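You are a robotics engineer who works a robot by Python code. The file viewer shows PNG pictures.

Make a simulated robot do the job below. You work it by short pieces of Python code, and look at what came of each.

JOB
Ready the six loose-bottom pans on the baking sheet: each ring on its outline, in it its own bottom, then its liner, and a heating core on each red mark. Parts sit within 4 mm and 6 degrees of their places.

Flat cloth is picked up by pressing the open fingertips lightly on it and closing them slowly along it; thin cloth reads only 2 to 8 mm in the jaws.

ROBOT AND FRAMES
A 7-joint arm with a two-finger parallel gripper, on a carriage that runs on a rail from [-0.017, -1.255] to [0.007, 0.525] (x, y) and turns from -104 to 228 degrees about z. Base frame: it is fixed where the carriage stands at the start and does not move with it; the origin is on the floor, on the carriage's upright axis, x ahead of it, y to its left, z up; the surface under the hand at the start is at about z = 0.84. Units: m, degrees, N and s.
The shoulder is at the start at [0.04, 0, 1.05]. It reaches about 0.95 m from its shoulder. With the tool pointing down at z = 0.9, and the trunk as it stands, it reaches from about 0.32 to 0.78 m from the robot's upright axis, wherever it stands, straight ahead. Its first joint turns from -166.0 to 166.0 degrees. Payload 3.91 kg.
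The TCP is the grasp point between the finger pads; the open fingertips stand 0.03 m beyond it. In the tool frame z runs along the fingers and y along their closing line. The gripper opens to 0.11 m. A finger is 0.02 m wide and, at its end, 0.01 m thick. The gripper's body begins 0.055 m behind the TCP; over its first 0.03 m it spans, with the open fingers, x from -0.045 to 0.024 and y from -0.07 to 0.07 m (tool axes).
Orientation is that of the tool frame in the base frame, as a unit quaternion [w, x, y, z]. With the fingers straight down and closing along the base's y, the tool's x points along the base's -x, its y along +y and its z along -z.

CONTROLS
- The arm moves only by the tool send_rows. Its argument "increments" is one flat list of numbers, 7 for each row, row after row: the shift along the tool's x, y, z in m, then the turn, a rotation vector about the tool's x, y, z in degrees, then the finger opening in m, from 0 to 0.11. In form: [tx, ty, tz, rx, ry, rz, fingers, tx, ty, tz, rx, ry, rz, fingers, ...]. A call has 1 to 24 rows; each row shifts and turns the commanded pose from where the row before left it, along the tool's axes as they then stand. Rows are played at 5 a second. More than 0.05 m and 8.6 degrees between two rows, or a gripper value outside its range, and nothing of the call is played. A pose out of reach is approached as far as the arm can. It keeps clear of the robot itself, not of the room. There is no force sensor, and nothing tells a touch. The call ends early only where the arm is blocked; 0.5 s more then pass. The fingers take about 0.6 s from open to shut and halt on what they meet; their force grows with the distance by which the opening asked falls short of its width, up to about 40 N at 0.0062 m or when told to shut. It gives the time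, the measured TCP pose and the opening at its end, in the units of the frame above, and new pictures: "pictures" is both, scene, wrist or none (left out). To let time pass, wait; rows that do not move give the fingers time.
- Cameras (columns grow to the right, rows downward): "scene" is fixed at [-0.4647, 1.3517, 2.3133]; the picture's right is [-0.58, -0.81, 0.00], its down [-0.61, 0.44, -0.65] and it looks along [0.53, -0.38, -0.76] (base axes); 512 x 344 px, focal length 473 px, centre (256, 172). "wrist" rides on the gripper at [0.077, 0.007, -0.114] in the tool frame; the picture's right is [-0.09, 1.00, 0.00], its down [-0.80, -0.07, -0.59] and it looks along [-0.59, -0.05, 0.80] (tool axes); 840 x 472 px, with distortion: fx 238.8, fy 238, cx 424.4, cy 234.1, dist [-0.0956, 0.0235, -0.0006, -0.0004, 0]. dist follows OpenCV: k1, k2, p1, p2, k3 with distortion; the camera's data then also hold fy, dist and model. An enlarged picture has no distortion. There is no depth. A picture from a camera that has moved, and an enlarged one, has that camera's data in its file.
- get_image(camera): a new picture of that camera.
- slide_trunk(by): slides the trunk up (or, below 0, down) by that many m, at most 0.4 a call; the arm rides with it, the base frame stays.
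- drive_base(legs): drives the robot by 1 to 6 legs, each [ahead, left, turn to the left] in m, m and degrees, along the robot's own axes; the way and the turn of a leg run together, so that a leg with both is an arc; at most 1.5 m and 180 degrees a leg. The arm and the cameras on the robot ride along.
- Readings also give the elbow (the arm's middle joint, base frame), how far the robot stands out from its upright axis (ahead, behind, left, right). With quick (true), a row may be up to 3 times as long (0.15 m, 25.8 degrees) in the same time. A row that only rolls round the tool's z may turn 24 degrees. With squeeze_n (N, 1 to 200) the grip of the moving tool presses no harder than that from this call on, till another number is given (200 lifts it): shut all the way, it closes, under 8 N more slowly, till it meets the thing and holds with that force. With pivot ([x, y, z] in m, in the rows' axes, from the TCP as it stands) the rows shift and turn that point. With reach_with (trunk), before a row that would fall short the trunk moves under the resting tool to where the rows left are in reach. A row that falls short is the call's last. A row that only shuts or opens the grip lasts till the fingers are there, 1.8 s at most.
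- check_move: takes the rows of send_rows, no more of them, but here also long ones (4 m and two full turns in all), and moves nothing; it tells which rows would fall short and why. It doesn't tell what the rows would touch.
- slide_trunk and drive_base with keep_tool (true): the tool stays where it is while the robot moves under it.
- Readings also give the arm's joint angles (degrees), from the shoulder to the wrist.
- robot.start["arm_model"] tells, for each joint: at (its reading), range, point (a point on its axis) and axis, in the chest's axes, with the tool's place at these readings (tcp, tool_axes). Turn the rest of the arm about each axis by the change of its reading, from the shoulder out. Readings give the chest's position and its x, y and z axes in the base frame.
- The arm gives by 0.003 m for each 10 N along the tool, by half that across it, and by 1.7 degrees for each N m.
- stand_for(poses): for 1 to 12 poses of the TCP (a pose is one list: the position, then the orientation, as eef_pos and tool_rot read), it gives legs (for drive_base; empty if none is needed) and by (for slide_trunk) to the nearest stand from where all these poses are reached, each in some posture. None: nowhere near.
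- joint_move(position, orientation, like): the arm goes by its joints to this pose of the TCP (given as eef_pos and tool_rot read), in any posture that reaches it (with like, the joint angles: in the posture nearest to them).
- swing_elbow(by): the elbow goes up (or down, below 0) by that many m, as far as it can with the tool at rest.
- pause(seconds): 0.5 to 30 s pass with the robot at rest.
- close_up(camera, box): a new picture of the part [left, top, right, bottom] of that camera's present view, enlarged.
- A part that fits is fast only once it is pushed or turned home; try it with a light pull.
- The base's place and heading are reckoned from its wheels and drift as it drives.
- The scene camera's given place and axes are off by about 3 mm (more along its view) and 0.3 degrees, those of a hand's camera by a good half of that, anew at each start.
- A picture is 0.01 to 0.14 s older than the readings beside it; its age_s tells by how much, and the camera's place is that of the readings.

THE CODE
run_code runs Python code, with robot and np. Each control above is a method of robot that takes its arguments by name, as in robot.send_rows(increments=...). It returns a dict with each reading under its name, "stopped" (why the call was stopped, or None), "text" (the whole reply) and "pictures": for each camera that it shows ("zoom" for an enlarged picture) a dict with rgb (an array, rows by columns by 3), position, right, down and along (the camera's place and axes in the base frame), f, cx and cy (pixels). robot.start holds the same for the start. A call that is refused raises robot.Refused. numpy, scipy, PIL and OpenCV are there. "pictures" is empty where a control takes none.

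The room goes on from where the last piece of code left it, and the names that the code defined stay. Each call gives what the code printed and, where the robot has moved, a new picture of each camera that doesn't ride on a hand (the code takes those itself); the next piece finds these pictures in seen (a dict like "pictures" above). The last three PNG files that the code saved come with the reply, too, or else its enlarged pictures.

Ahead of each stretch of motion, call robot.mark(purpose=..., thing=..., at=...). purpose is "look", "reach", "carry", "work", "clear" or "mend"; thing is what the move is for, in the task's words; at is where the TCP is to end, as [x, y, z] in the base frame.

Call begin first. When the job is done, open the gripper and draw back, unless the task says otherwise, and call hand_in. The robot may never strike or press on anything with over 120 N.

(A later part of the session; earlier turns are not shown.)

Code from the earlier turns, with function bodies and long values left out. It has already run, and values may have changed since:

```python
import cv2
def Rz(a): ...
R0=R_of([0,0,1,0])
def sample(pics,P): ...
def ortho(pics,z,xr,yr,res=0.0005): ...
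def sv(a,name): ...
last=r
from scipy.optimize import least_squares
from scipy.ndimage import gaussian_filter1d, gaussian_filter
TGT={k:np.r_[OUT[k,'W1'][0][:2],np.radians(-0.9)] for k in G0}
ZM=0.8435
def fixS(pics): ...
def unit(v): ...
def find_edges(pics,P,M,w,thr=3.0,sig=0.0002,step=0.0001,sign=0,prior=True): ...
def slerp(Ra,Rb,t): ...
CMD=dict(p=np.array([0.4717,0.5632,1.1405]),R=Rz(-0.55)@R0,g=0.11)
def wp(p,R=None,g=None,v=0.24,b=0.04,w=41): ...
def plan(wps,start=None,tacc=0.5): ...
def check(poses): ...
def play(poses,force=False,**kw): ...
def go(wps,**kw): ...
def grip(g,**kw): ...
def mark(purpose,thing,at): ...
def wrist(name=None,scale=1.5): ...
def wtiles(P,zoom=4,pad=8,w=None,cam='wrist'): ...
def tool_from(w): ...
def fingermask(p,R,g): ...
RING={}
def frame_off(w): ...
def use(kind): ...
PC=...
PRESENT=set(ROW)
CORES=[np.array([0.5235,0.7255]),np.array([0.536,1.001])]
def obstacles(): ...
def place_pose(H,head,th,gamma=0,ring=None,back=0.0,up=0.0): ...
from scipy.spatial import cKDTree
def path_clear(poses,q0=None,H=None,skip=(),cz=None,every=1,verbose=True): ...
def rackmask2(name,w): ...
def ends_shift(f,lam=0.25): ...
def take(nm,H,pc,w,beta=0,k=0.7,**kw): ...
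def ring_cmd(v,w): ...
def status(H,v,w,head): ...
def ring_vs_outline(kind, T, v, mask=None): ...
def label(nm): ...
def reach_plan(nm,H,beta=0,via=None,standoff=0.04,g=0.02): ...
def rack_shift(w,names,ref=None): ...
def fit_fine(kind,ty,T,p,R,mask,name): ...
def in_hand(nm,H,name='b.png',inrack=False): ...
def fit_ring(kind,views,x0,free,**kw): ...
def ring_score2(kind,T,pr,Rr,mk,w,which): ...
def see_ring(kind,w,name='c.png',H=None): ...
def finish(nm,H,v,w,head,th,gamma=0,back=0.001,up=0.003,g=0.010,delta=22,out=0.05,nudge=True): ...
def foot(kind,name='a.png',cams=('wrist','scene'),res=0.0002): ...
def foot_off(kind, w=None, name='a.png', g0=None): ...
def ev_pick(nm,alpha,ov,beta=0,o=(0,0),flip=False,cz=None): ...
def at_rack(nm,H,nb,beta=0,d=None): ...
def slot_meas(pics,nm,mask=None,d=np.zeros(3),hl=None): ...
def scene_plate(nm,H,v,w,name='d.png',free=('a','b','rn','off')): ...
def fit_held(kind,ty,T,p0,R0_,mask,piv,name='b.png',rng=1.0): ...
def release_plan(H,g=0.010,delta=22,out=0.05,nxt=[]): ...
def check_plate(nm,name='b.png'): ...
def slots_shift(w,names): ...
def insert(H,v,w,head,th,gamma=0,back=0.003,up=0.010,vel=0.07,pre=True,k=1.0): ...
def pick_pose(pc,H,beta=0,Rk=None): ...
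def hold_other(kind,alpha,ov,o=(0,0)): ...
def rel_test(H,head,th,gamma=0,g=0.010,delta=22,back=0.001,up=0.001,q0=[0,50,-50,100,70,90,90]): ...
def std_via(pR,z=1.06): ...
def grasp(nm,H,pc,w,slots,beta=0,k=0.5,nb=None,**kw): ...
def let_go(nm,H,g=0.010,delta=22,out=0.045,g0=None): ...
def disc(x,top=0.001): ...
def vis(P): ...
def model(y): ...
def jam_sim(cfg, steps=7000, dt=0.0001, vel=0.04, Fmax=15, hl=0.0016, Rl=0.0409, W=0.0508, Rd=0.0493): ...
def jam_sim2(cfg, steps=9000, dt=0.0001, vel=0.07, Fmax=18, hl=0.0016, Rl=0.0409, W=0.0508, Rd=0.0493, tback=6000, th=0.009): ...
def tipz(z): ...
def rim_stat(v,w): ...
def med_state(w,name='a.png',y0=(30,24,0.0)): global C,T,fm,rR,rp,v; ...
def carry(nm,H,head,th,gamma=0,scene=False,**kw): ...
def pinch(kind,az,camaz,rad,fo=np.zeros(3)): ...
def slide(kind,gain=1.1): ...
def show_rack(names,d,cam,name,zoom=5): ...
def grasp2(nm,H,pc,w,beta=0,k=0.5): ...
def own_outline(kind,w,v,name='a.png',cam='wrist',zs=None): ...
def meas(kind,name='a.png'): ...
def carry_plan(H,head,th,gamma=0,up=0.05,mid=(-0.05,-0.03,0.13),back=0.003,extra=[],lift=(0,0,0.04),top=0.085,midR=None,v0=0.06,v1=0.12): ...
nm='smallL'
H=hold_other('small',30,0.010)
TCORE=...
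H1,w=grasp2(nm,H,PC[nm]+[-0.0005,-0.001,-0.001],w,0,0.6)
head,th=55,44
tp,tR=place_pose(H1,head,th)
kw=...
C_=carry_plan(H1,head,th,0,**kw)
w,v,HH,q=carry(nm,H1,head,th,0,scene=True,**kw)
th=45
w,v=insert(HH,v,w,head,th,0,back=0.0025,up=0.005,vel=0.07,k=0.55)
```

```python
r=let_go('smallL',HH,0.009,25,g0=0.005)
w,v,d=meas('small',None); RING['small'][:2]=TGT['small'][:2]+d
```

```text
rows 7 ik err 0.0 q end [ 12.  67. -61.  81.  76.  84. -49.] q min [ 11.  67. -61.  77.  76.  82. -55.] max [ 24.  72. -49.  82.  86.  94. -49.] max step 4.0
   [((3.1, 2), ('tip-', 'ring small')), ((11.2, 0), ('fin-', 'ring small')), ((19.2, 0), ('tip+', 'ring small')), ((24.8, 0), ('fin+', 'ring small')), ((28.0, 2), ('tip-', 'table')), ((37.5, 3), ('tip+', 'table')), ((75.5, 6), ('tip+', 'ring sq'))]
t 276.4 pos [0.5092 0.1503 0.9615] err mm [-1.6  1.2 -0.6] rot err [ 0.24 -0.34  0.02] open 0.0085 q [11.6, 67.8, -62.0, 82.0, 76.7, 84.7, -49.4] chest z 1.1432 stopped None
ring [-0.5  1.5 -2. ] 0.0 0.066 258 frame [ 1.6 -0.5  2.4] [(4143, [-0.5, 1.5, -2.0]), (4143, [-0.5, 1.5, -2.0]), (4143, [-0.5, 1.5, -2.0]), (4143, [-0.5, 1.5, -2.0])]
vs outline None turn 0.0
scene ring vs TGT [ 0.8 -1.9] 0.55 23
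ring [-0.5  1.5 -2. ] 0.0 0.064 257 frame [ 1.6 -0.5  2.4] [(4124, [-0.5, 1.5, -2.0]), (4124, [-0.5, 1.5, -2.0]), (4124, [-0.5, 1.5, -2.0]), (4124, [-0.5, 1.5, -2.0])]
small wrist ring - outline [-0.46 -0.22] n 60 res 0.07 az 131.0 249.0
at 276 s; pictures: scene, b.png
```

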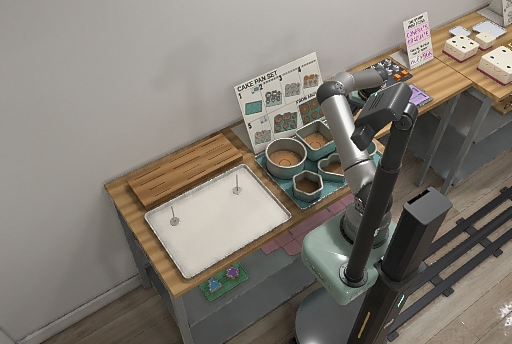

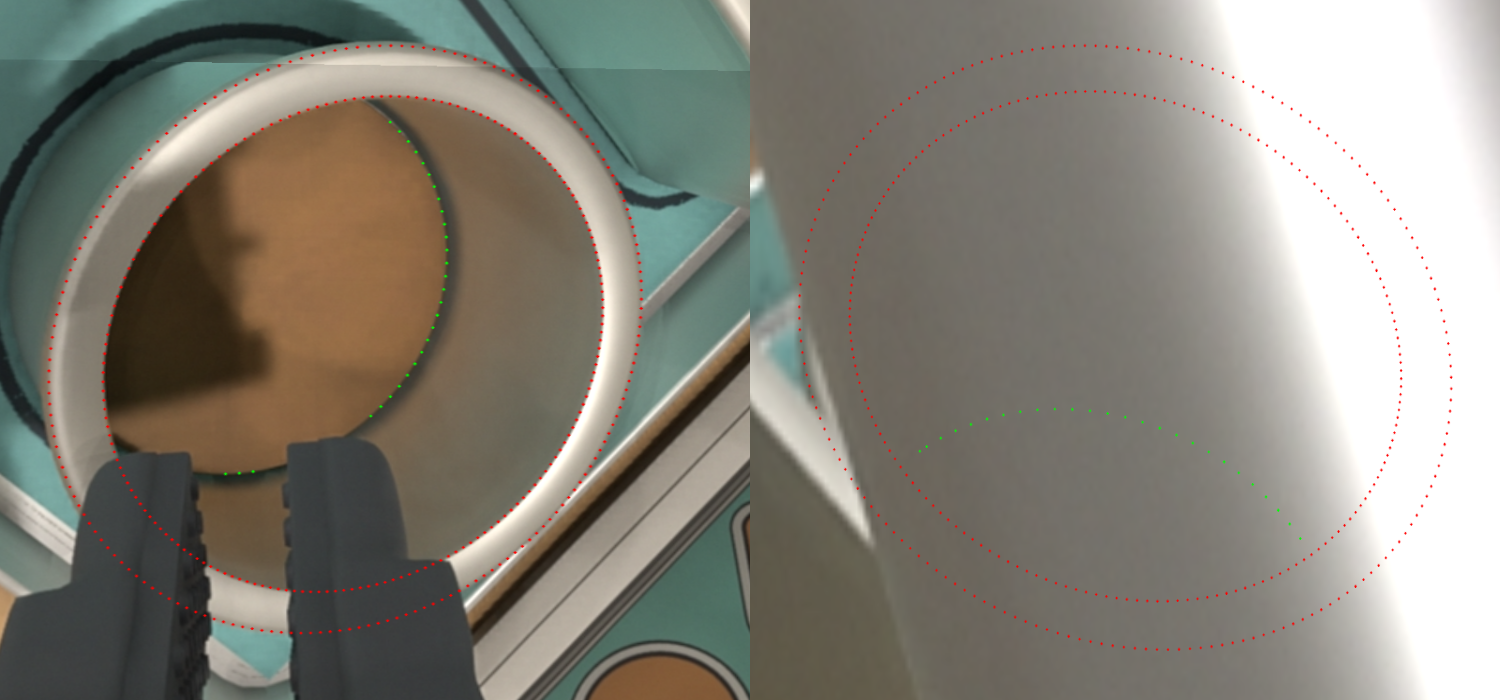

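```python
def corebox(c,z0=0.84): return np.array([[c[0]+a,c[1]+b,z] for a in(-0.025,0.025) for b in(-0.025,0.025) for z in(z0,z0+0.12)])
def core_view(T,c,z0,res=0.0002,hw=0.03,zt=0.125):
    C=np.array(T[0]['position']); n=unit((C-np.r_[c,z0])*[1,1,0]); x=np.cross([0,0,1.],n)
    u=np.arange(-hw,hw,res); zz=np.arange(z0+zt,z0-0.03,-res); G=np.r_[c,0]+u[None,:,None]*x+zz[:,None,None]*np.array([0,0,1.])
    im=np.ascontiguousarray(sample(T,G)).astype(np.uint8)
    for z in np.arange(0.84,0.97,0.01):
        r=int((z0+zt-z)/res); cv2.line(im,(0,r),(12,r),(255,0,0),1); cv2.putText(im,'%.2f'%z,(14,r+4),0,0.4,(255,0,0),1)
    for r in range(0,im.shape[0],12): cv2.circle(im,(int(hw/res),r),0,(0,255,0),-1)
    return im
TS=[fixS(wtiles(corebox(c),6,cam='scene',pad=3)) for c in CORES]
ims=[core_view(TS[0],CORES[0],0.845),core_view(TS[1],CORES[1],0.845),core_view(TCORE[0],CORES[1],0.845)]
tops=[np.ascontiguousarray(ortho(T_,0.846,(c[0]-0.03,c[0]+0.03),(c[1]-0.03,c[1]+0.03),0.0002)).astype(np.uint8)[:300,:300] for T_,c in((TS[0],CORES[0]),(TS[1],CORES[1]),(TCORE[0],CORES[1]))]
for t_ in tops: cv2.circle(t_,(150,150),95,(0,255,0),1)
sv(np.vstack([np.hstack([i[:,:300] for i in ims]),np.hstack(tops)]),'a.png')
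```

```text
at 276 s; pictures: a.png
```

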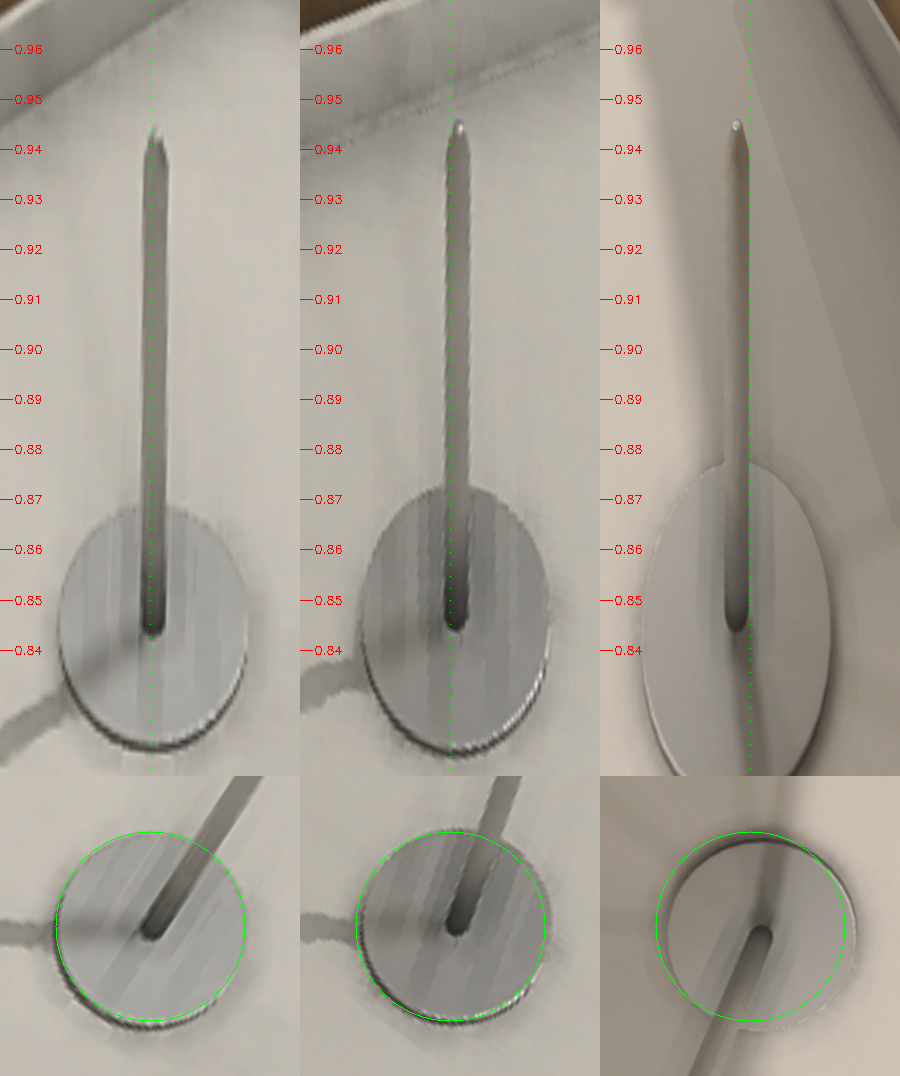

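```python
CORES[0]=np.array([0.5233,0.7248]); CORES[1]=np.array([0.535,0.9993])
RC=Rz(140-180)@R0; ZG=0.941
p0=CMD['p']; hov=np.r_[CORES[0],0.992]
A=plan([wp(p0+[0,0.025,0.055],slerp(CMD['R'],RC,0.2),g=0.026,b=0.05),wp(hov+[0,-0.05,0.025],RC,b=0.05),wp(hov)])
Q=path_clear(A); print(check(A))
mark('reach','heating core',np.r_[CORES[0],ZG]); play(A)
def circle_fit(T,c,z,r,mask,ws=(0.003,0.0015,0.0008),free_z=False,sign=0,thr=4):
    a=np.linspace(0,2*np.pi,120,endpoint=False); N=np.c_[np.cos(a),np.sin(a),0*a]; x=np.r_[c,z]; C=np.array(T[0]['position'])
    for ww in ws:
        P=x+N*r; t,ok,g=find_edges(T,P,N,ww,sig=0.0002,thr=thr,sign=sign); ok&=mask(P,C); u=P+N*t[:,None]-C
        def res(y):
            zz=y[2] if free_z else z; Q=C+u*((zz-C[2])/u[:,2])[:,None]; return (np.hypot(*(Q[:,:2]-y[:2]).T)-r)[ok]*1000
        s=least_squares(res,x,loss='cauchy',f_scale=0.15,x_scale=0.001); x=np.r_[s.x[:2],s.x[2] if free_z else z]
    return x,np.median(np.abs(s.fun)),ok.sum()
def see_core(c,z=0.846,name='a.png',free_z=False,ws=(0.004,0.002,0.001)):
    w=wrist(); T=wtiles(corebox(c,z-0.006)*[1,1,1],6,w=w); fm=fingermask(*tool_from(w),max(last['opening'],0)); C=np.array(w['position'])
    def m(P,C):
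        n=unit((C-np.r_[c,z])*[1,1,0]); d=P-np.r_[c,z]; return fm(P,C)&~((d@n<0)&(np.abs(d@np.cross([0,0,1.],n))<0.008))
    x,md,n=circle_fit(T,c,z,0.019,m,ws,free_z); print('core base',x.round(4),'res',md.round(2),n,'frame',(frame_off(w)[0]*1000).round(1))
    top=np.ascontiguousarray(ortho(T,x[2],(x[0]-0.03,x[0]+0.03),(x[1]-0.03,x[1]+0.03),0.0001)).astype(np.uint8)[:600,:600]
    for a in np.radians(np.arange(0,360,6)): cv2.circle(top,(int(300+190*np.cos(a)),int(300+190*np.sin(a))),1,(0,255,0),-1)
    side=core_view(T,x[:2],x[2]); sv(np.hstack([top,cv2.resize(side,(int(side.shape[1]*600/side.shape[0]),600))]),name); return w,x,T
w,x,T=see_core(CORES[0])
```

```text
rows 16 ik err 0.0 q end [-71.  66. -77. 103.  69.  73.  14.] q min [-71.  57. -80.  82.  67.  71. -48.] max [ 11.  67. -63. 114.  76.  85.  14.] max step 8.0
   [((19.1, 15), ('tip+', 'cores')), ((19.1, 15), ('tip-', 'cores')), ((40.1, 0), ('tip-', 'ring small')), ((45.9, 15), ('fin+', 'cores')), ((45.9, 15), ('fin-', 'cores')), ((54.8, 0), ('tip+', 'ring small')), ((63.2, 3), ('tip-', 'ring sq'))]
every row is in reach
t 280.0 pos [0.5234 0.7243 0.9915] err mm [ 0.1 -0.5 -0.5] rot err [ 0.14 -0.29  0.01] open 0.0255 q [-71.8, 66.3, -77.1, 103.8, 69.2, 72.6, 13.4] chest z 1.1448 stopped None
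core base [0.5231 0.7252 0.846 ] res 0.22 103 frame [-0.   0.3  1.2]
at 280 s; pictures: scene, a.png
```

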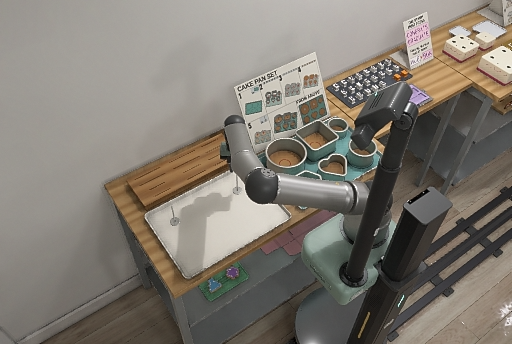

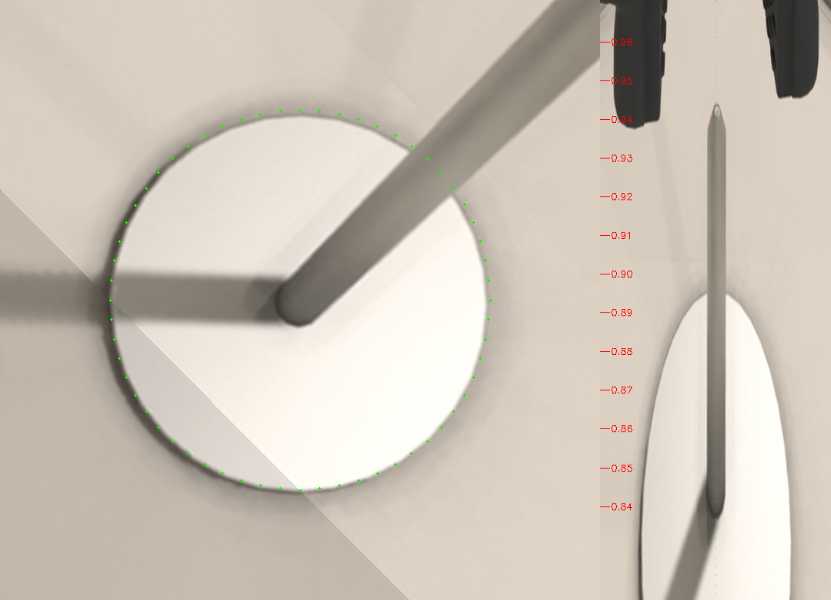

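```python
go([wp(np.r_[x[:2]+frame_off(w)[0][:2]*0.5,ZG],v=0.1)]); grip(0.0)
w,x,T=see_core(x[:2]); p,R=tool_from(w); B=R.T@(x-p); print('base top in tool',(B*1000).round(1),'tool z',R[:,2].round(4),'open',last['opening'])
Zpick=CMD['p'][2]; Rpick=R.copy()
```

```text
t 281.1 pos [0.5217 0.7282 0.9408] err mm [-1.4  2.9 -0.2] rot err [ 0.07 -0.15  0.01] open 0.0255 q [-70.5, 69.3, -72.4, 104.3, 73.2, 68.6, 12.0] chest z 1.1413 stopped None
t 281.6 pos [0.5217 0.7281 0.9406] err mm [-1.4  2.8 -0.4] rot err [ 0.07 -0.15  0.01] open 0.0035 q [-70.5, 69.3, -72.4, 104.3, 73.2, 68.6, 12.0] chest z 1.1412 stopped None
core base [0.5229 0.727  0.846 ] res 0.13 101 frame [ 1.3 -1.7 -1.1]
base top in tool [-0.8  0.2 96.1] tool z [ 0.0049  0.0037 -1.    ] open 0.0035
at 282 s; pictures: scene, a.png
```

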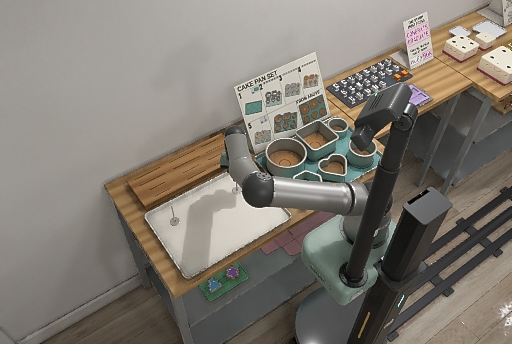

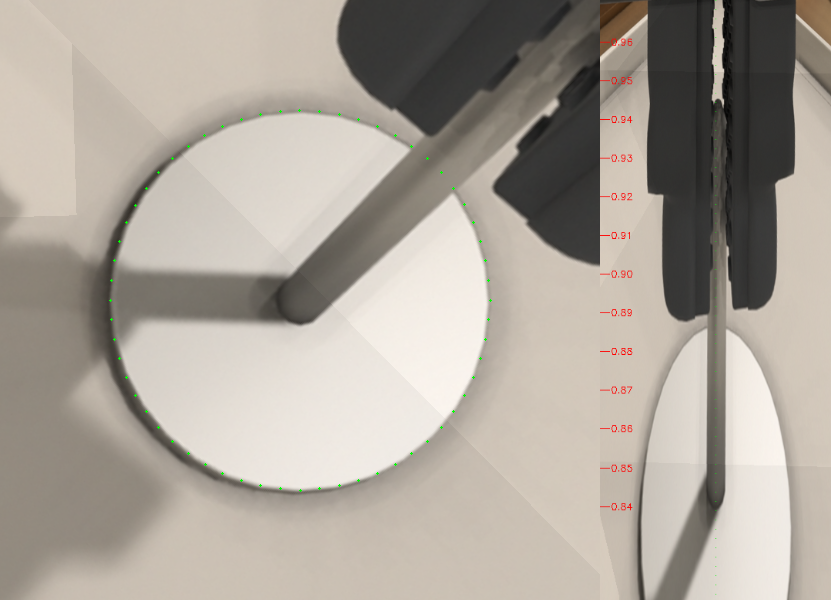

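```python
def core_to(kind,B,lift=0.105):
    p0=CMD['p']; c=RING[kind][:2]; zp=ZM+0.0049+0.002+B[2]; tp=np.r_[c,zp]-(RC@B)*[1,1,0]
    A=plan([wp(p0+[0,0,0.03],v=0.12,b=0.01),wp(p0+[0,-0.02,lift+0.01],b=0.05),wp(tp+[0,0.005,lift],b=0.035),wp(tp+[0,0,0.012],v=0.14)])
    O=obstacles(); ring=np.c_[np.cos(np.linspace(0,6.28,24)),np.sin(np.linspace(0,6.28,24)),np.zeros(24)]*0.019
    print('base clearance',{k:round(float(min(cKDTree(o).query(p+R@B+ring-[0,0,0.002])[0].min() for p,R,_ in A))*1000) for k,o in O.items() if k.startswith('ring') or k=='cores'})
    path_clear(A); mark('carry','heating core',tp); play(A); return tp
def see_mark(kind,w,name='b.png',c0=None):
    use(kind); v=see_ring(kind,w,None); z=v['p'][2]+0.0049; c=v['p'][:2] if c0 is None else c0
    T=wtiles(corebox(c,z)[::2]*1.0+np.array([[-1,-1,0],[-1,1,0],[1,-1,0],[1,1,0]])*0.008,6,w=w); C=np.array(w['position']); fm=fingermask(*tool_from(w),max(last['opening'],0))
    a=np.linspace(0,2*np.pi,120,endpoint=False); N=np.c_[np.cos(a),np.sin(a),0*a]; s=np.arange(0.016,0.031,0.0001); G=np.r_[c,z]+N[:,None]*s[None,:,None]; im=sample(T,G).astype(float)
    red=(im[...,0]-im[...,1])/(im[...,0]+im[...,1]+10); red=gaussian_filter1d(red,1,axis=1); m=red>0.5*(np.percentile(red,97)+np.median(red[:,-15:])); wd=m.sum(1)*0.1; ok=(np.abs(wd-np.median(wd[wd>1.5]))<0.35)&~m[:,0]&~m[:,-1]
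    t=(m*s).sum(1)/np.maximum(m.sum(1),1); Q=(c+N[:,:2]*t[:,None])[ok]
    r=least_squares(lambda x:(np.hypot(*(Q-x[:2]).T)-x[2])*1000,np.r_[c,0.023],loss='cauchy',f_scale=0.15,x_scale=0.001)
    print('mark',r.x[:2].round(4),'z',z.round(4),'r',(r.x[2]*1000).round(2),'width',np.median(wd[ok]).round(1),'n',ok.sum(),'res',np.median(np.abs(r.fun)).round(2),'mark - ring',((r.x[:2]-v['p'][:2])*1000).round(1))
    top=np.ascontiguousarray(ortho(T,z,(r.x[0]-0.035,r.x[0]+0.035),(r.x[1]-0.035,r.x[1]+0.035),0.0001)).astype(np.uint8)[:700,:700]
    for q_ in Q: cv2.circle(top,(int(350-(q_[1]-r.x[1])*1e4),int(350-(q_[0]-r.x[0])*1e4)),1,(0,255,0),-1)
    sv(top,name); return np.r_[r.x[:2],z],v
CORES.pop(0)
tp=core_to('sq',B)
w=wrist(); p,R=tool_from(w); pb=p+R@B
w,x,T=see_core(pb[:2],pb[2],ws=(0.002,0.001)); print('base in tool',(R.T@(x-p)*1000).round(1))
mk,v=see_mark('sq',w); print('base - mark',((x-mk)*1000).round(1)); dsq=own_outline('sq',w,v,'c.png')
```

```text
base clearance {'ring big': 35, 'ring sq': 34, 'ring small': 70, 'ring hex': 106, 'ring heart': 85, 'ring med': 120, 'cores': 256}
rows 16 ik err 0.0 q end [-22.  65. -70. 102.  67.  67. -31.] q min [-71.  57. -83. 101.  59.  67. -31.] max [-22.  69. -70. 109.  72.  76.  13.] max step 7.0
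   [((50.1, 15), ('tip-', 'ring sq')), ((50.4, 15), ('tip+', 'ring sq')), ((60.7, 15), ('fin+', 'ring sq')), ((61.0, 15), ('fin-', 'ring sq')), ((62.2, 0), ('tip+', 'table')), ((62.2, 0), ('tip-', 'table')), ((68.9, 15), ('tip+', 'ring big'))]
t 285.3 pos [0.5271 0.3177 0.9562] err mm [-0.6 -1.2 -2.3] rot err [ 0.03 -0.25  0.01] open 0.0038 q [-22.2, 65.0, -69.6, 102.3, 68.2, 66.5, -31.5] chest z 1.1446 stopped None
core base [0.528  0.317  0.8602] res 0.14 102 frame [0.7 1.7 2.2]
base in tool [-0.5  0.2 96.1]
ring [-0.8  0.   0. ] -0.12 0.106 264 frame [0.7 1.7 2.2] [(4310, [-0.8, 0.0, 0.0]), (4202, [-0.9, 0.1, 0.2]), (4281, [-0.7, 0.0, -0.0]), (4202, [-0.9, 0.1, 0.2])]
mark [0.5279 0.3172] z 0.8484 r 22.53 width 2.9 n 74 res 0.02 mark - ring [ 0.3 -1.4]
base - mark [ 0.1 -0.1 11.8]
few 0
at 285 s; pictures: scene, a.png, b.png
```

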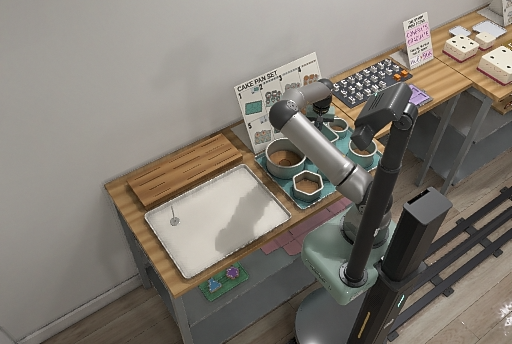

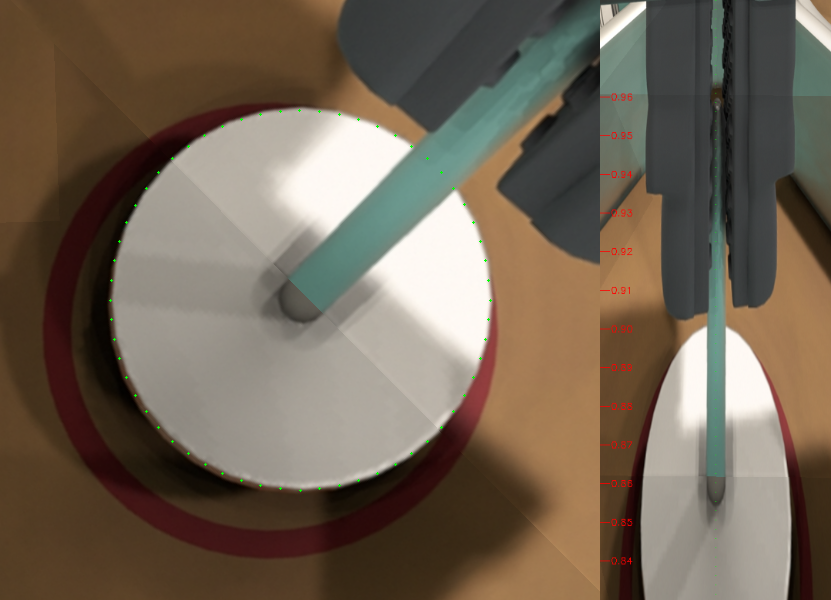

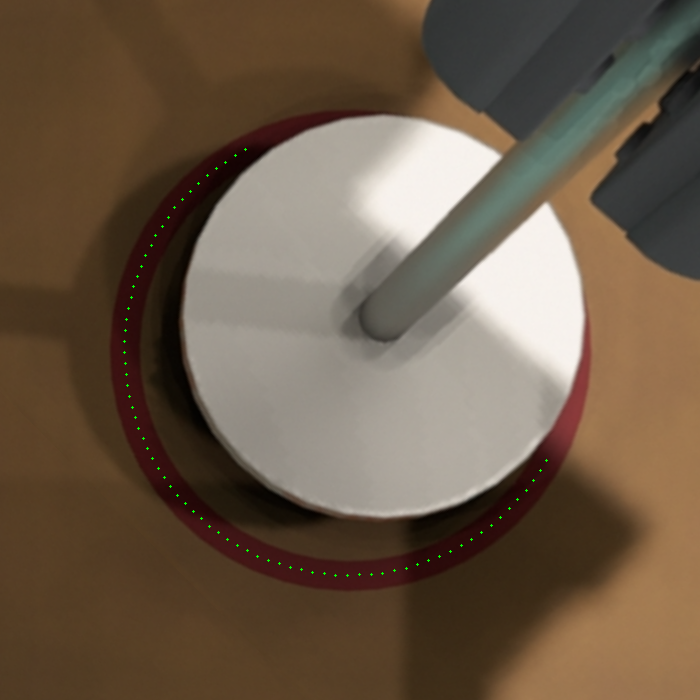

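```python
go([wp(CMD['p']+[-0.0001,0.0003,-0.0103],v=0.03)])
w=wrist(); p,R=tool_from(w); pb=p+R@B
w,x,T=see_core(pb[:2],pb[2],ws=(0.002,0.001)); print('base in tool',(R.T@(x-p)*1000).round(1))
mk,v=see_mark('sq',w); print('base - mark',((x-mk)*1000).round(1))
```

```text
t 286.2 pos [0.5276 0.3206 0.947 ] err mm [ 0.   1.4 -1.2] rot err [ 0.03 -0.25  0.01] open 0.0038 q [-22.2, 65.5, -68.6, 102.6, 69.0, 65.5, -31.8] chest z 1.1446 stopped None
core base [0.5286 0.3201 0.8502] res 0.05 102 frame [ 0.2 -1.   1.9]
base in tool [-0.7  0.2 96.1]
ring [-0.6  0.3 -0. ] -0.1 0.144 245 frame [ 0.2 -1.   1.9] [(3970, [-0.6, 0.3, -0.0]), (3834, [-0.5, 0.4, -0.1]), (3864, [-0.8, 0.4, 0.1]), (3933, [-0.7, 0.3, -0.0])]
mark [0.5279 0.3175] z 0.8484 r 22.54 width 2.9 n 82 res 0.02 mark - ring [ 0.1 -1.3]
base - mark [0.7 2.6 1.8]
at 286 s; pictures: scene, a.png, b.png
```

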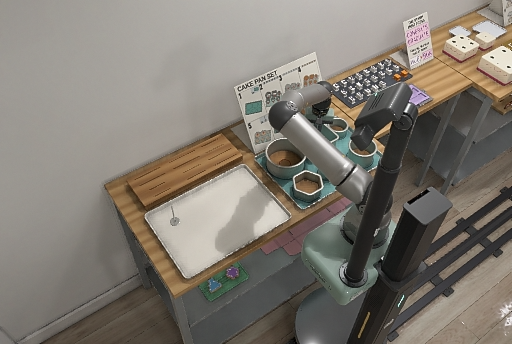

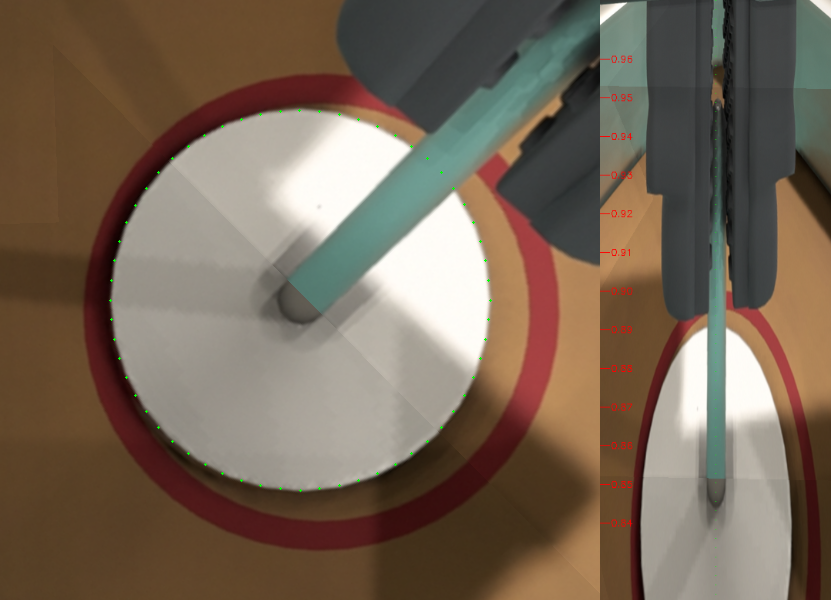

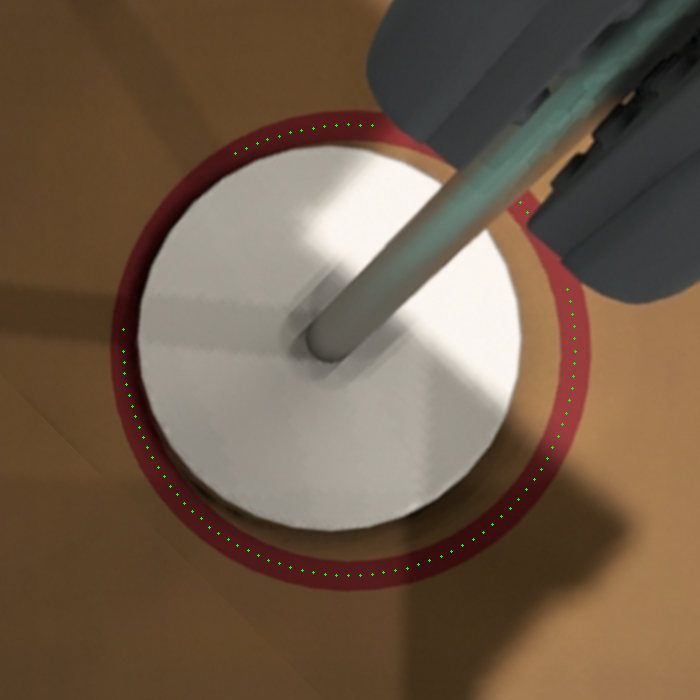

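```python
p0=CMD['p']; mark('carry','heating core',p0+[-0.0006,-0.0022,0])
play([(p0+[-0.0004,-0.0014,0.0006],CMD['R'],0.0),(p0+[-0.0006,-0.0022,0.0],CMD['R'],0.0)])
w=wrist(); p,R=tool_from(w); pb=p+R@B
w,x,T=see_core(pb[:2],pb[2],ws=(0.002,0.001)); print('base in tool',(R.T@(x-p)*1000).round(1))
mk,v=see_mark('sq',w); print('base - mark',((x-mk)*1000).round(1))
```

```text
t 286.8 pos [0.5268 0.32   0.9467] err mm [-0.2  3.  -1.5] rot err [ 0.14 -0.29  0.01] open 0.0038 q [-21.8, 65.6, -68.5, 102.4, 68.9, 65.6, -31.8] chest z 1.1446 stopped None
core base [0.5276 0.3187 0.8509] res 0.05 102 frame [ 0.5 -1.6  1.2]
base in tool [-0.7  0.2 96.1]
ring [-1.2  0.8  0.8] -0.12 0.115 246 frame [ 0.5 -1.6  1.2] [(3879, [-1.3, 0.8, 0.8]), (3879, [-1.3, 0.8, 0.8]), (3925, [-1.2, 0.8, 0.8]), (3879, [-1.3, 0.8, 0.8])]
mark [0.5274 0.318 ] z 0.8492 r 22.51 width 2.9 n 104 res 0.02 mark - ring [ 0.3 -1.3]
base - mark [0.2 0.6 1.8]
at 287 s; pictures: scene, a.png, b.png
```

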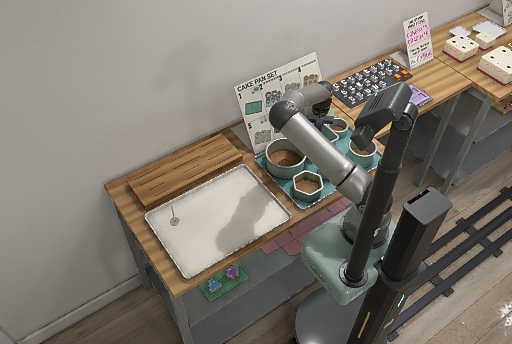

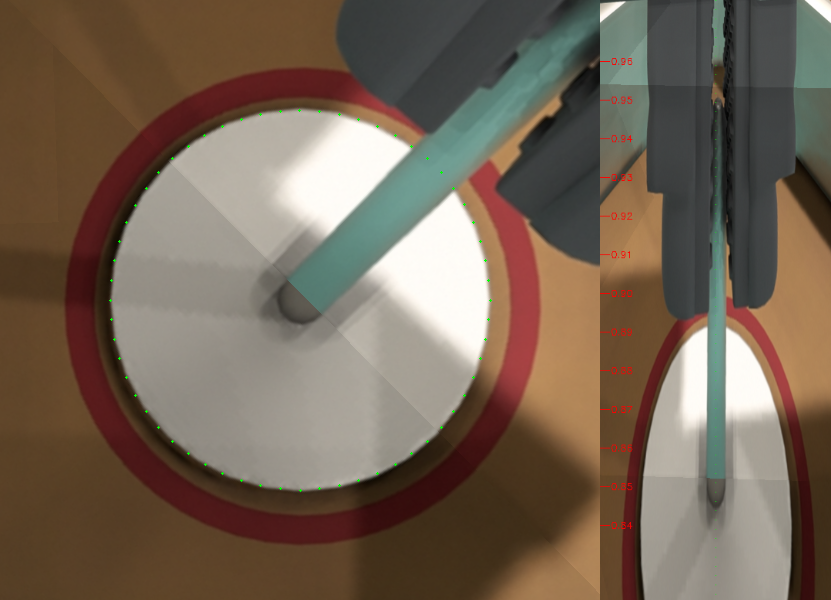

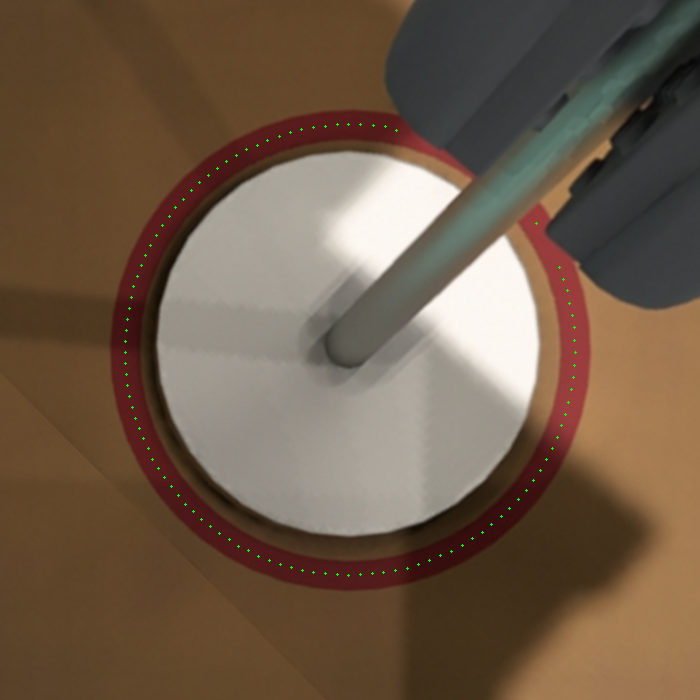

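```python
mark('clear','heating core',CMD['p']+[0,0,0.06]); grip(0.026)
w,x,T=see_core(x[:2],x[2],ws=(0.002,0.001)); mk,v=see_mark('sq',w); print('base - mark',((x-mk)*1000).round(1))
CORES.append(x[:2].copy())
p0=CMD['p']; hov=np.r_[CORES[0],0.992]
A=plan([wp(p0+[0,0,0.052],v=0.12,b=0.01),wp(p0+[0,0.03,0.085],b=0.04),wp(hov+[0,-0.05,0.025],RC,b=0.05),wp(hov)])
Q=path_clear(A); print(check(A+[(np.r_[CORES[0],0.95],RC,0.026)]))
```

```text
t 287.3 pos [0.5267 0.3191 0.9466] err mm [-0.3  2.1 -1.6] rot err [ 0.18 -0.19  0.01] open 0.026 q [-21.8, 65.6, -68.4, 102.4, 69.0, 65.5, -31.9] chest z 1.1445 stopped None
core base [0.5273 0.3175 0.8509] res 0.03 104 frame [ 0.7 -0.1  3.2]
ring [-1.1 -0.6 -0.3] -0.04 0.118 240 frame [ 0.7 -0.1  3.2] [(3757, [-1.3, -0.5, -0.1]), (3882, [-1.1, -0.6, -0.3]), (3757, [-1.3, -0.5, -0.1]), (3701, [-1.2, -0.6, -0.2])]
mark [0.5275 0.3165] z 0.8481 r 22.55 width 2.9 n 115 res 0.03 mark - ring [ 0.2 -1.4]
base - mark [-0.1  1.   2.8]
rows 19 ik err 0.0 q end [-72.  75. -72.  59.  68.  83.  56.] q min [-75.  58. -79.  59.  61.  67. -31.] max [-22.  75. -69. 109.  68.  83.  56.] max step 8.0
   [((12.4, 0), ('tip+', 'cores')), ((13.6, 0), ('tip-', 'cores')), ((15.7, 0), ('fin+', 'cores')), ((16.7, 0), ('fin-', 'cores')), ((39.2, 0), ('tip-', 'ring sq')), ((42.2, 0), ('tip+', 'ring sq')), ((76.9, 8), ('tip-', 'ring big'))]
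every row is in reach
at 287 s; pictures: scene, a.png, b.png
```

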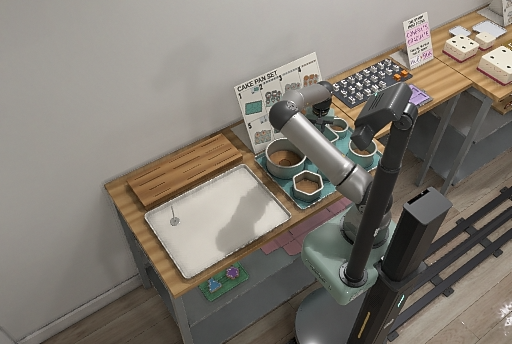

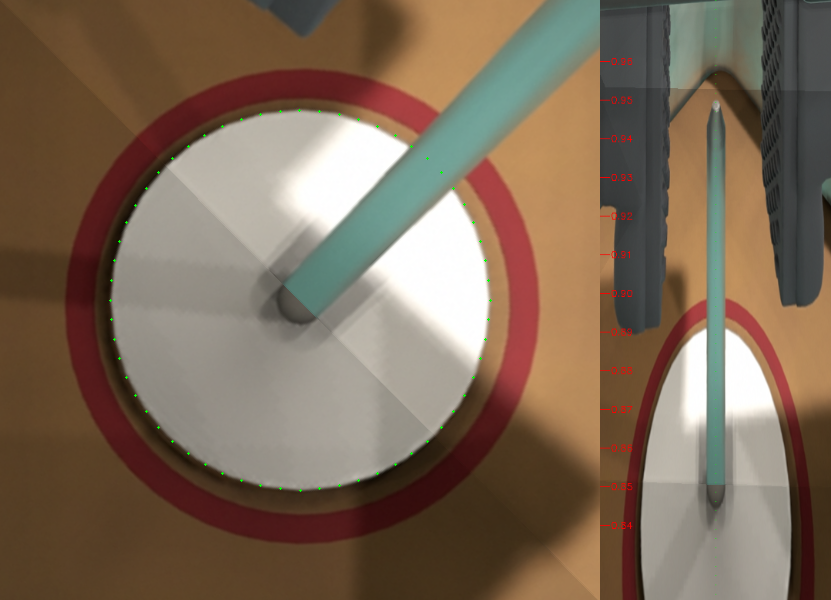

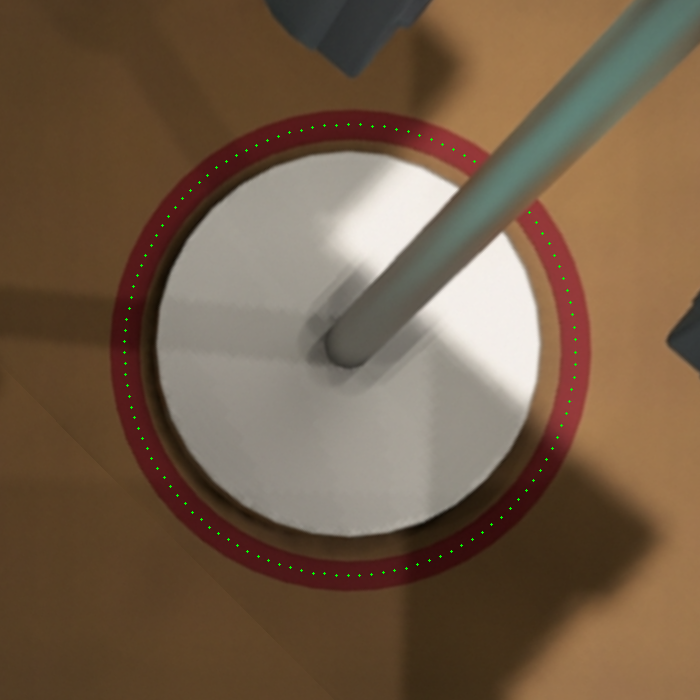

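```python
mark('reach','heating core',np.r_[CORES[0],ZG]); play(A)
w,x,T=see_core(CORES[0])
```

```text
t 291.6 pos [0.5322 0.9992 0.9934] err mm [-2.8 -0.1  1.4] rot err [ 0.07 -0.15  0.01] open 0.026 q [-72.6, 75.0, -72.4, 60.2, 68.1, 82.5, 55.6] chest z 1.1435 stopped None
core base [0.5342 0.9999 0.846 ] res 0.12 104 frame [ 3.6 -0.6 -2.2]
at 292 s; pictures: scene, a.png
```

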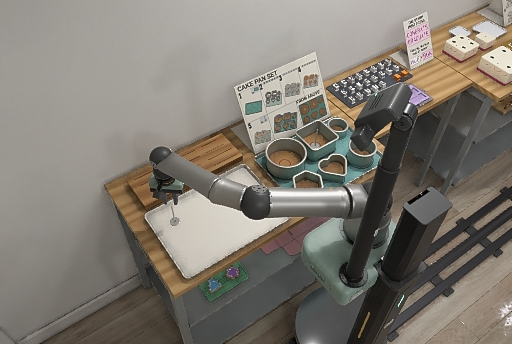

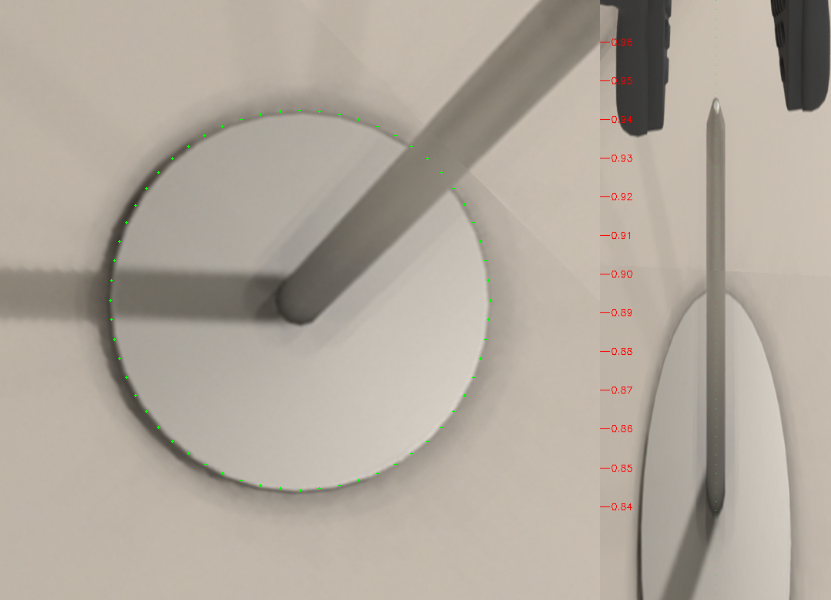

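```python
go([wp(np.r_[x[:2]+frame_off(w)[0][:2]*0.6,ZG-0.001],v=0.1)]); grip(0.0)
w,x,T=see_core(x[:2]); p,R=tool_from(w); B=R.T@(x-p); print('base top in tool',(B*1000).round(1),'tool z',R[:,2].round(4),'open',last['opening'])
```

```text
t 292.7 pos [0.538  1.0015 0.9418] err mm [1.6 2.  1.8] rot err [ 0.14 -0.29  0.01] open 0.026 q [-71.6, 79.1, -70.5, 59.5, 70.5, 78.9, 55.3] chest z 1.1421 stopped None
t 293.2 pos [0.538  1.0015 0.9415] err mm [1.6 2.  1.5] rot err [ 0.14 -0.29  0.01] open 0.0035 q [-71.6, 79.2, -70.5, 59.5, 70.5, 78.9, 55.3] chest z 1.1421 stopped None
core base [0.5364 1.0001 0.846 ] res 0.19 99 frame [-0.4  0.5 -0.1]
base top in tool [ 1.1  0.1 94.1] tool z [ 0.0037  0.0027 -1.    ] open 0.0035
at 293 s; pictures: scene, a.png
```

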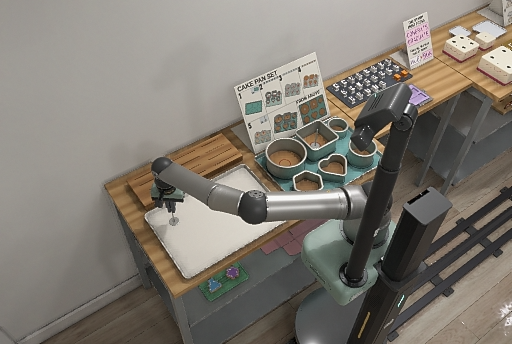

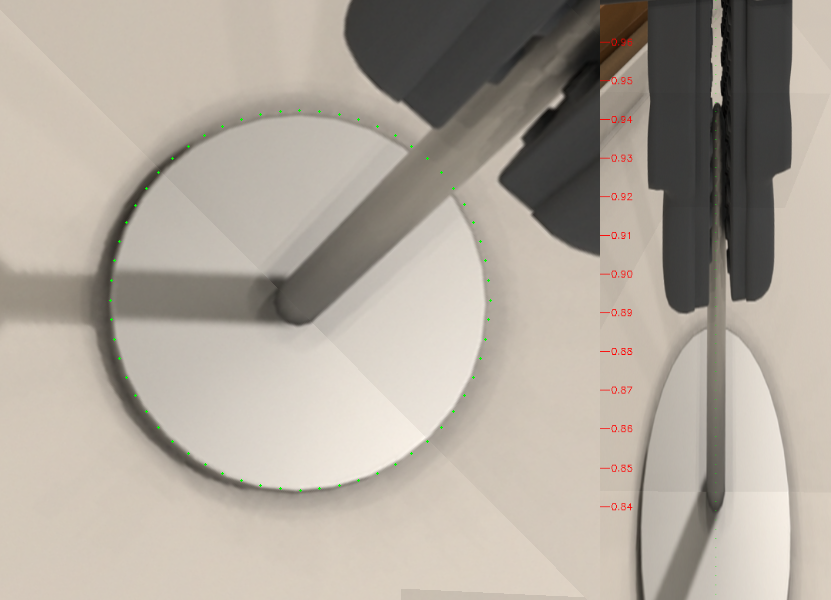

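```python
CORES.pop(0); B=B+[0,0,0.001]
tp=core_to('big',B)
w=wrist(); p,R=tool_from(w); pb=p+R@B
w,x,T=see_core(pb[:2],pb[2],ws=(0.002,0.001,0.0006),free_z=True); print('base in tool',(R.T@(x-p)*1000).round(1))
mk,v=see_mark('big',w); print('base - mark',((x-mk)*1000).round(1))
```

```text
base clearance {'ring big': 34, 'ring sq': 80, 'ring small': 237, 'ring hex': 83, 'ring heart': 116, 'ring med': 243, 'cores': 149}
rows 18 ik err 0.0 q end [-45.  62. -71. 111.  69.  64. -17.] q min [-75.  56. -81.  59.  60.  64. -17.] max [-45.  79. -71. 111.  70.  86.  55.] max step 9.0
   [((61.5, 0), ('tip+', 'table')), ((61.5, 0), ('tip-', 'table')), ((62.1, 17), ('tip-', 'ring big')), ((62.2, 17), ('tip+', 'ring big')), ((69.7, 17), ('fin-', 'ring big')), ((69.9, 17), ('fin+', 'ring big')), ((91.5, 0), ('fin+', 'table'))]
t 297.2 pos [0.5246 0.487  0.9569] err mm [ 1.2  2.7 -0.6] rot err [ 0.11 -0.04  0.12] open 0.0037 q [-45.2, 62.5, -70.9, 111.5, 69.0, 64.0, -17.3] chest z 1.1441 stopped None
core base [0.524  0.4854 0.8619] res 0.08 103 frame [-1.1 -0.3  0.2]
base in tool [ 1.1  0.2 95.4]
ring [-0.5 -1.  -0.2] 0.0 0.051 260 frame [-1.1 -0.3  0.2] [(4020, [-0.5, -1.0, -0.2]), (4020, [-0.5, -1.0, -0.2]), (2791, [-0.3, -0.4, 0.6]), (4021, [-0.5, -1.0, -0.2])]
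mark [0.5224 0.4851] z 0.8482 r 22.55 width 2.9 n 68 res 0.02 mark - ring [0.3 0.9]
base - mark [ 1.5  0.3 13.7]
at 297 s; pictures: scene, a.png, b.png
```

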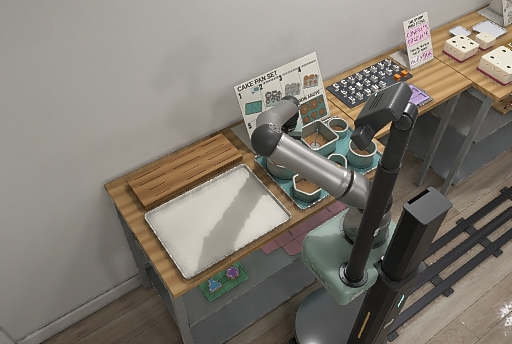

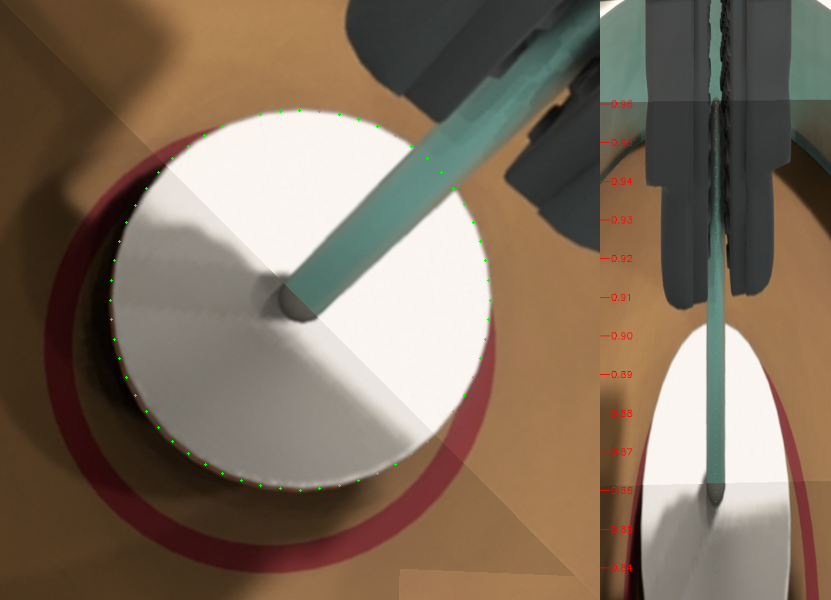

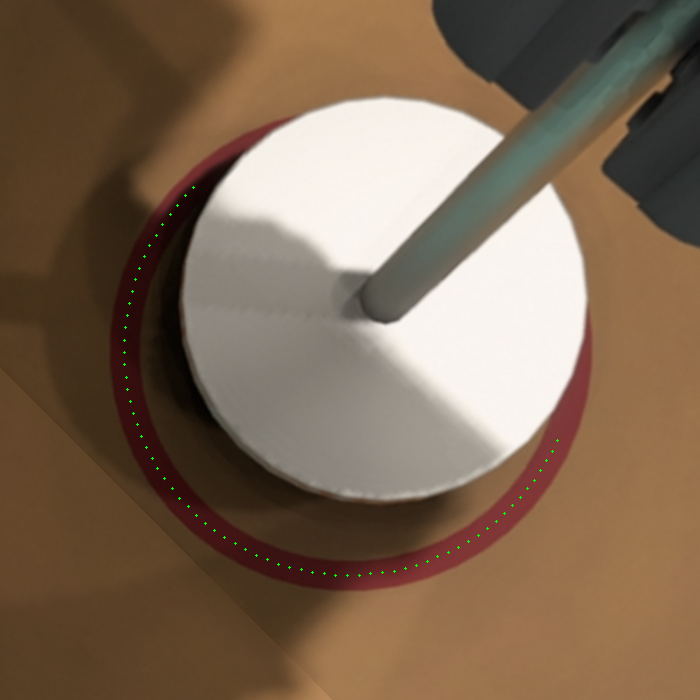

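```python
B=R.T@(x-p)
go([wp(CMD['p']+[-0.0018,-0.001,-0.006],v=0.03,b=0.002),wp(CMD['p']+[-0.0018,-0.001,-0.012],v=0.03)])
w=wrist(); p,R=tool_from(w); pb=p+R@B
w,x,T=see_core(pb[:2],pb[2],ws=(0.002,0.001)); print('base in tool',(R.T@(x-p)*1000).round(1))
mk,v=see_mark('big',w); print('base - mark',((x-mk)*1000).round(1))
```

```text
t 298.1 pos [0.5215 0.4852 0.9473] err mm [-0.1  1.9  1.8] rot err [ 0.11 -0.04  0.12] open 0.0037 q [-44.7, 63.0, -69.6, 112.2, 70.2, 62.7, -18.3] chest z 1.1442 stopped None
core base [0.5209 0.4852 0.8511] res 0.06 103 frame [ 0.3 -1.  -1. ]
base in tool [ 0.9  0.1 95.4]
ring [-0.3  0.1 -0.1] 0.0 0.054 239 frame [ 0.3 -1.  -1. ] [(3690, [-0.3, 0.1, -0.1]), (3687, [-0.3, 0.1, -0.1]), (3690, [-0.3, 0.1, -0.1]), (2557, [-0.2, 0.5, 0.4])]
mark [0.5226 0.4862] z 0.8483 r 22.59 width 2.9 n 93 res 0.02 mark - ring [0.2 1. ]
base - mark [-1.7 -1.   2.8]
at 298 s; pictures: scene, a.png, b.png
```

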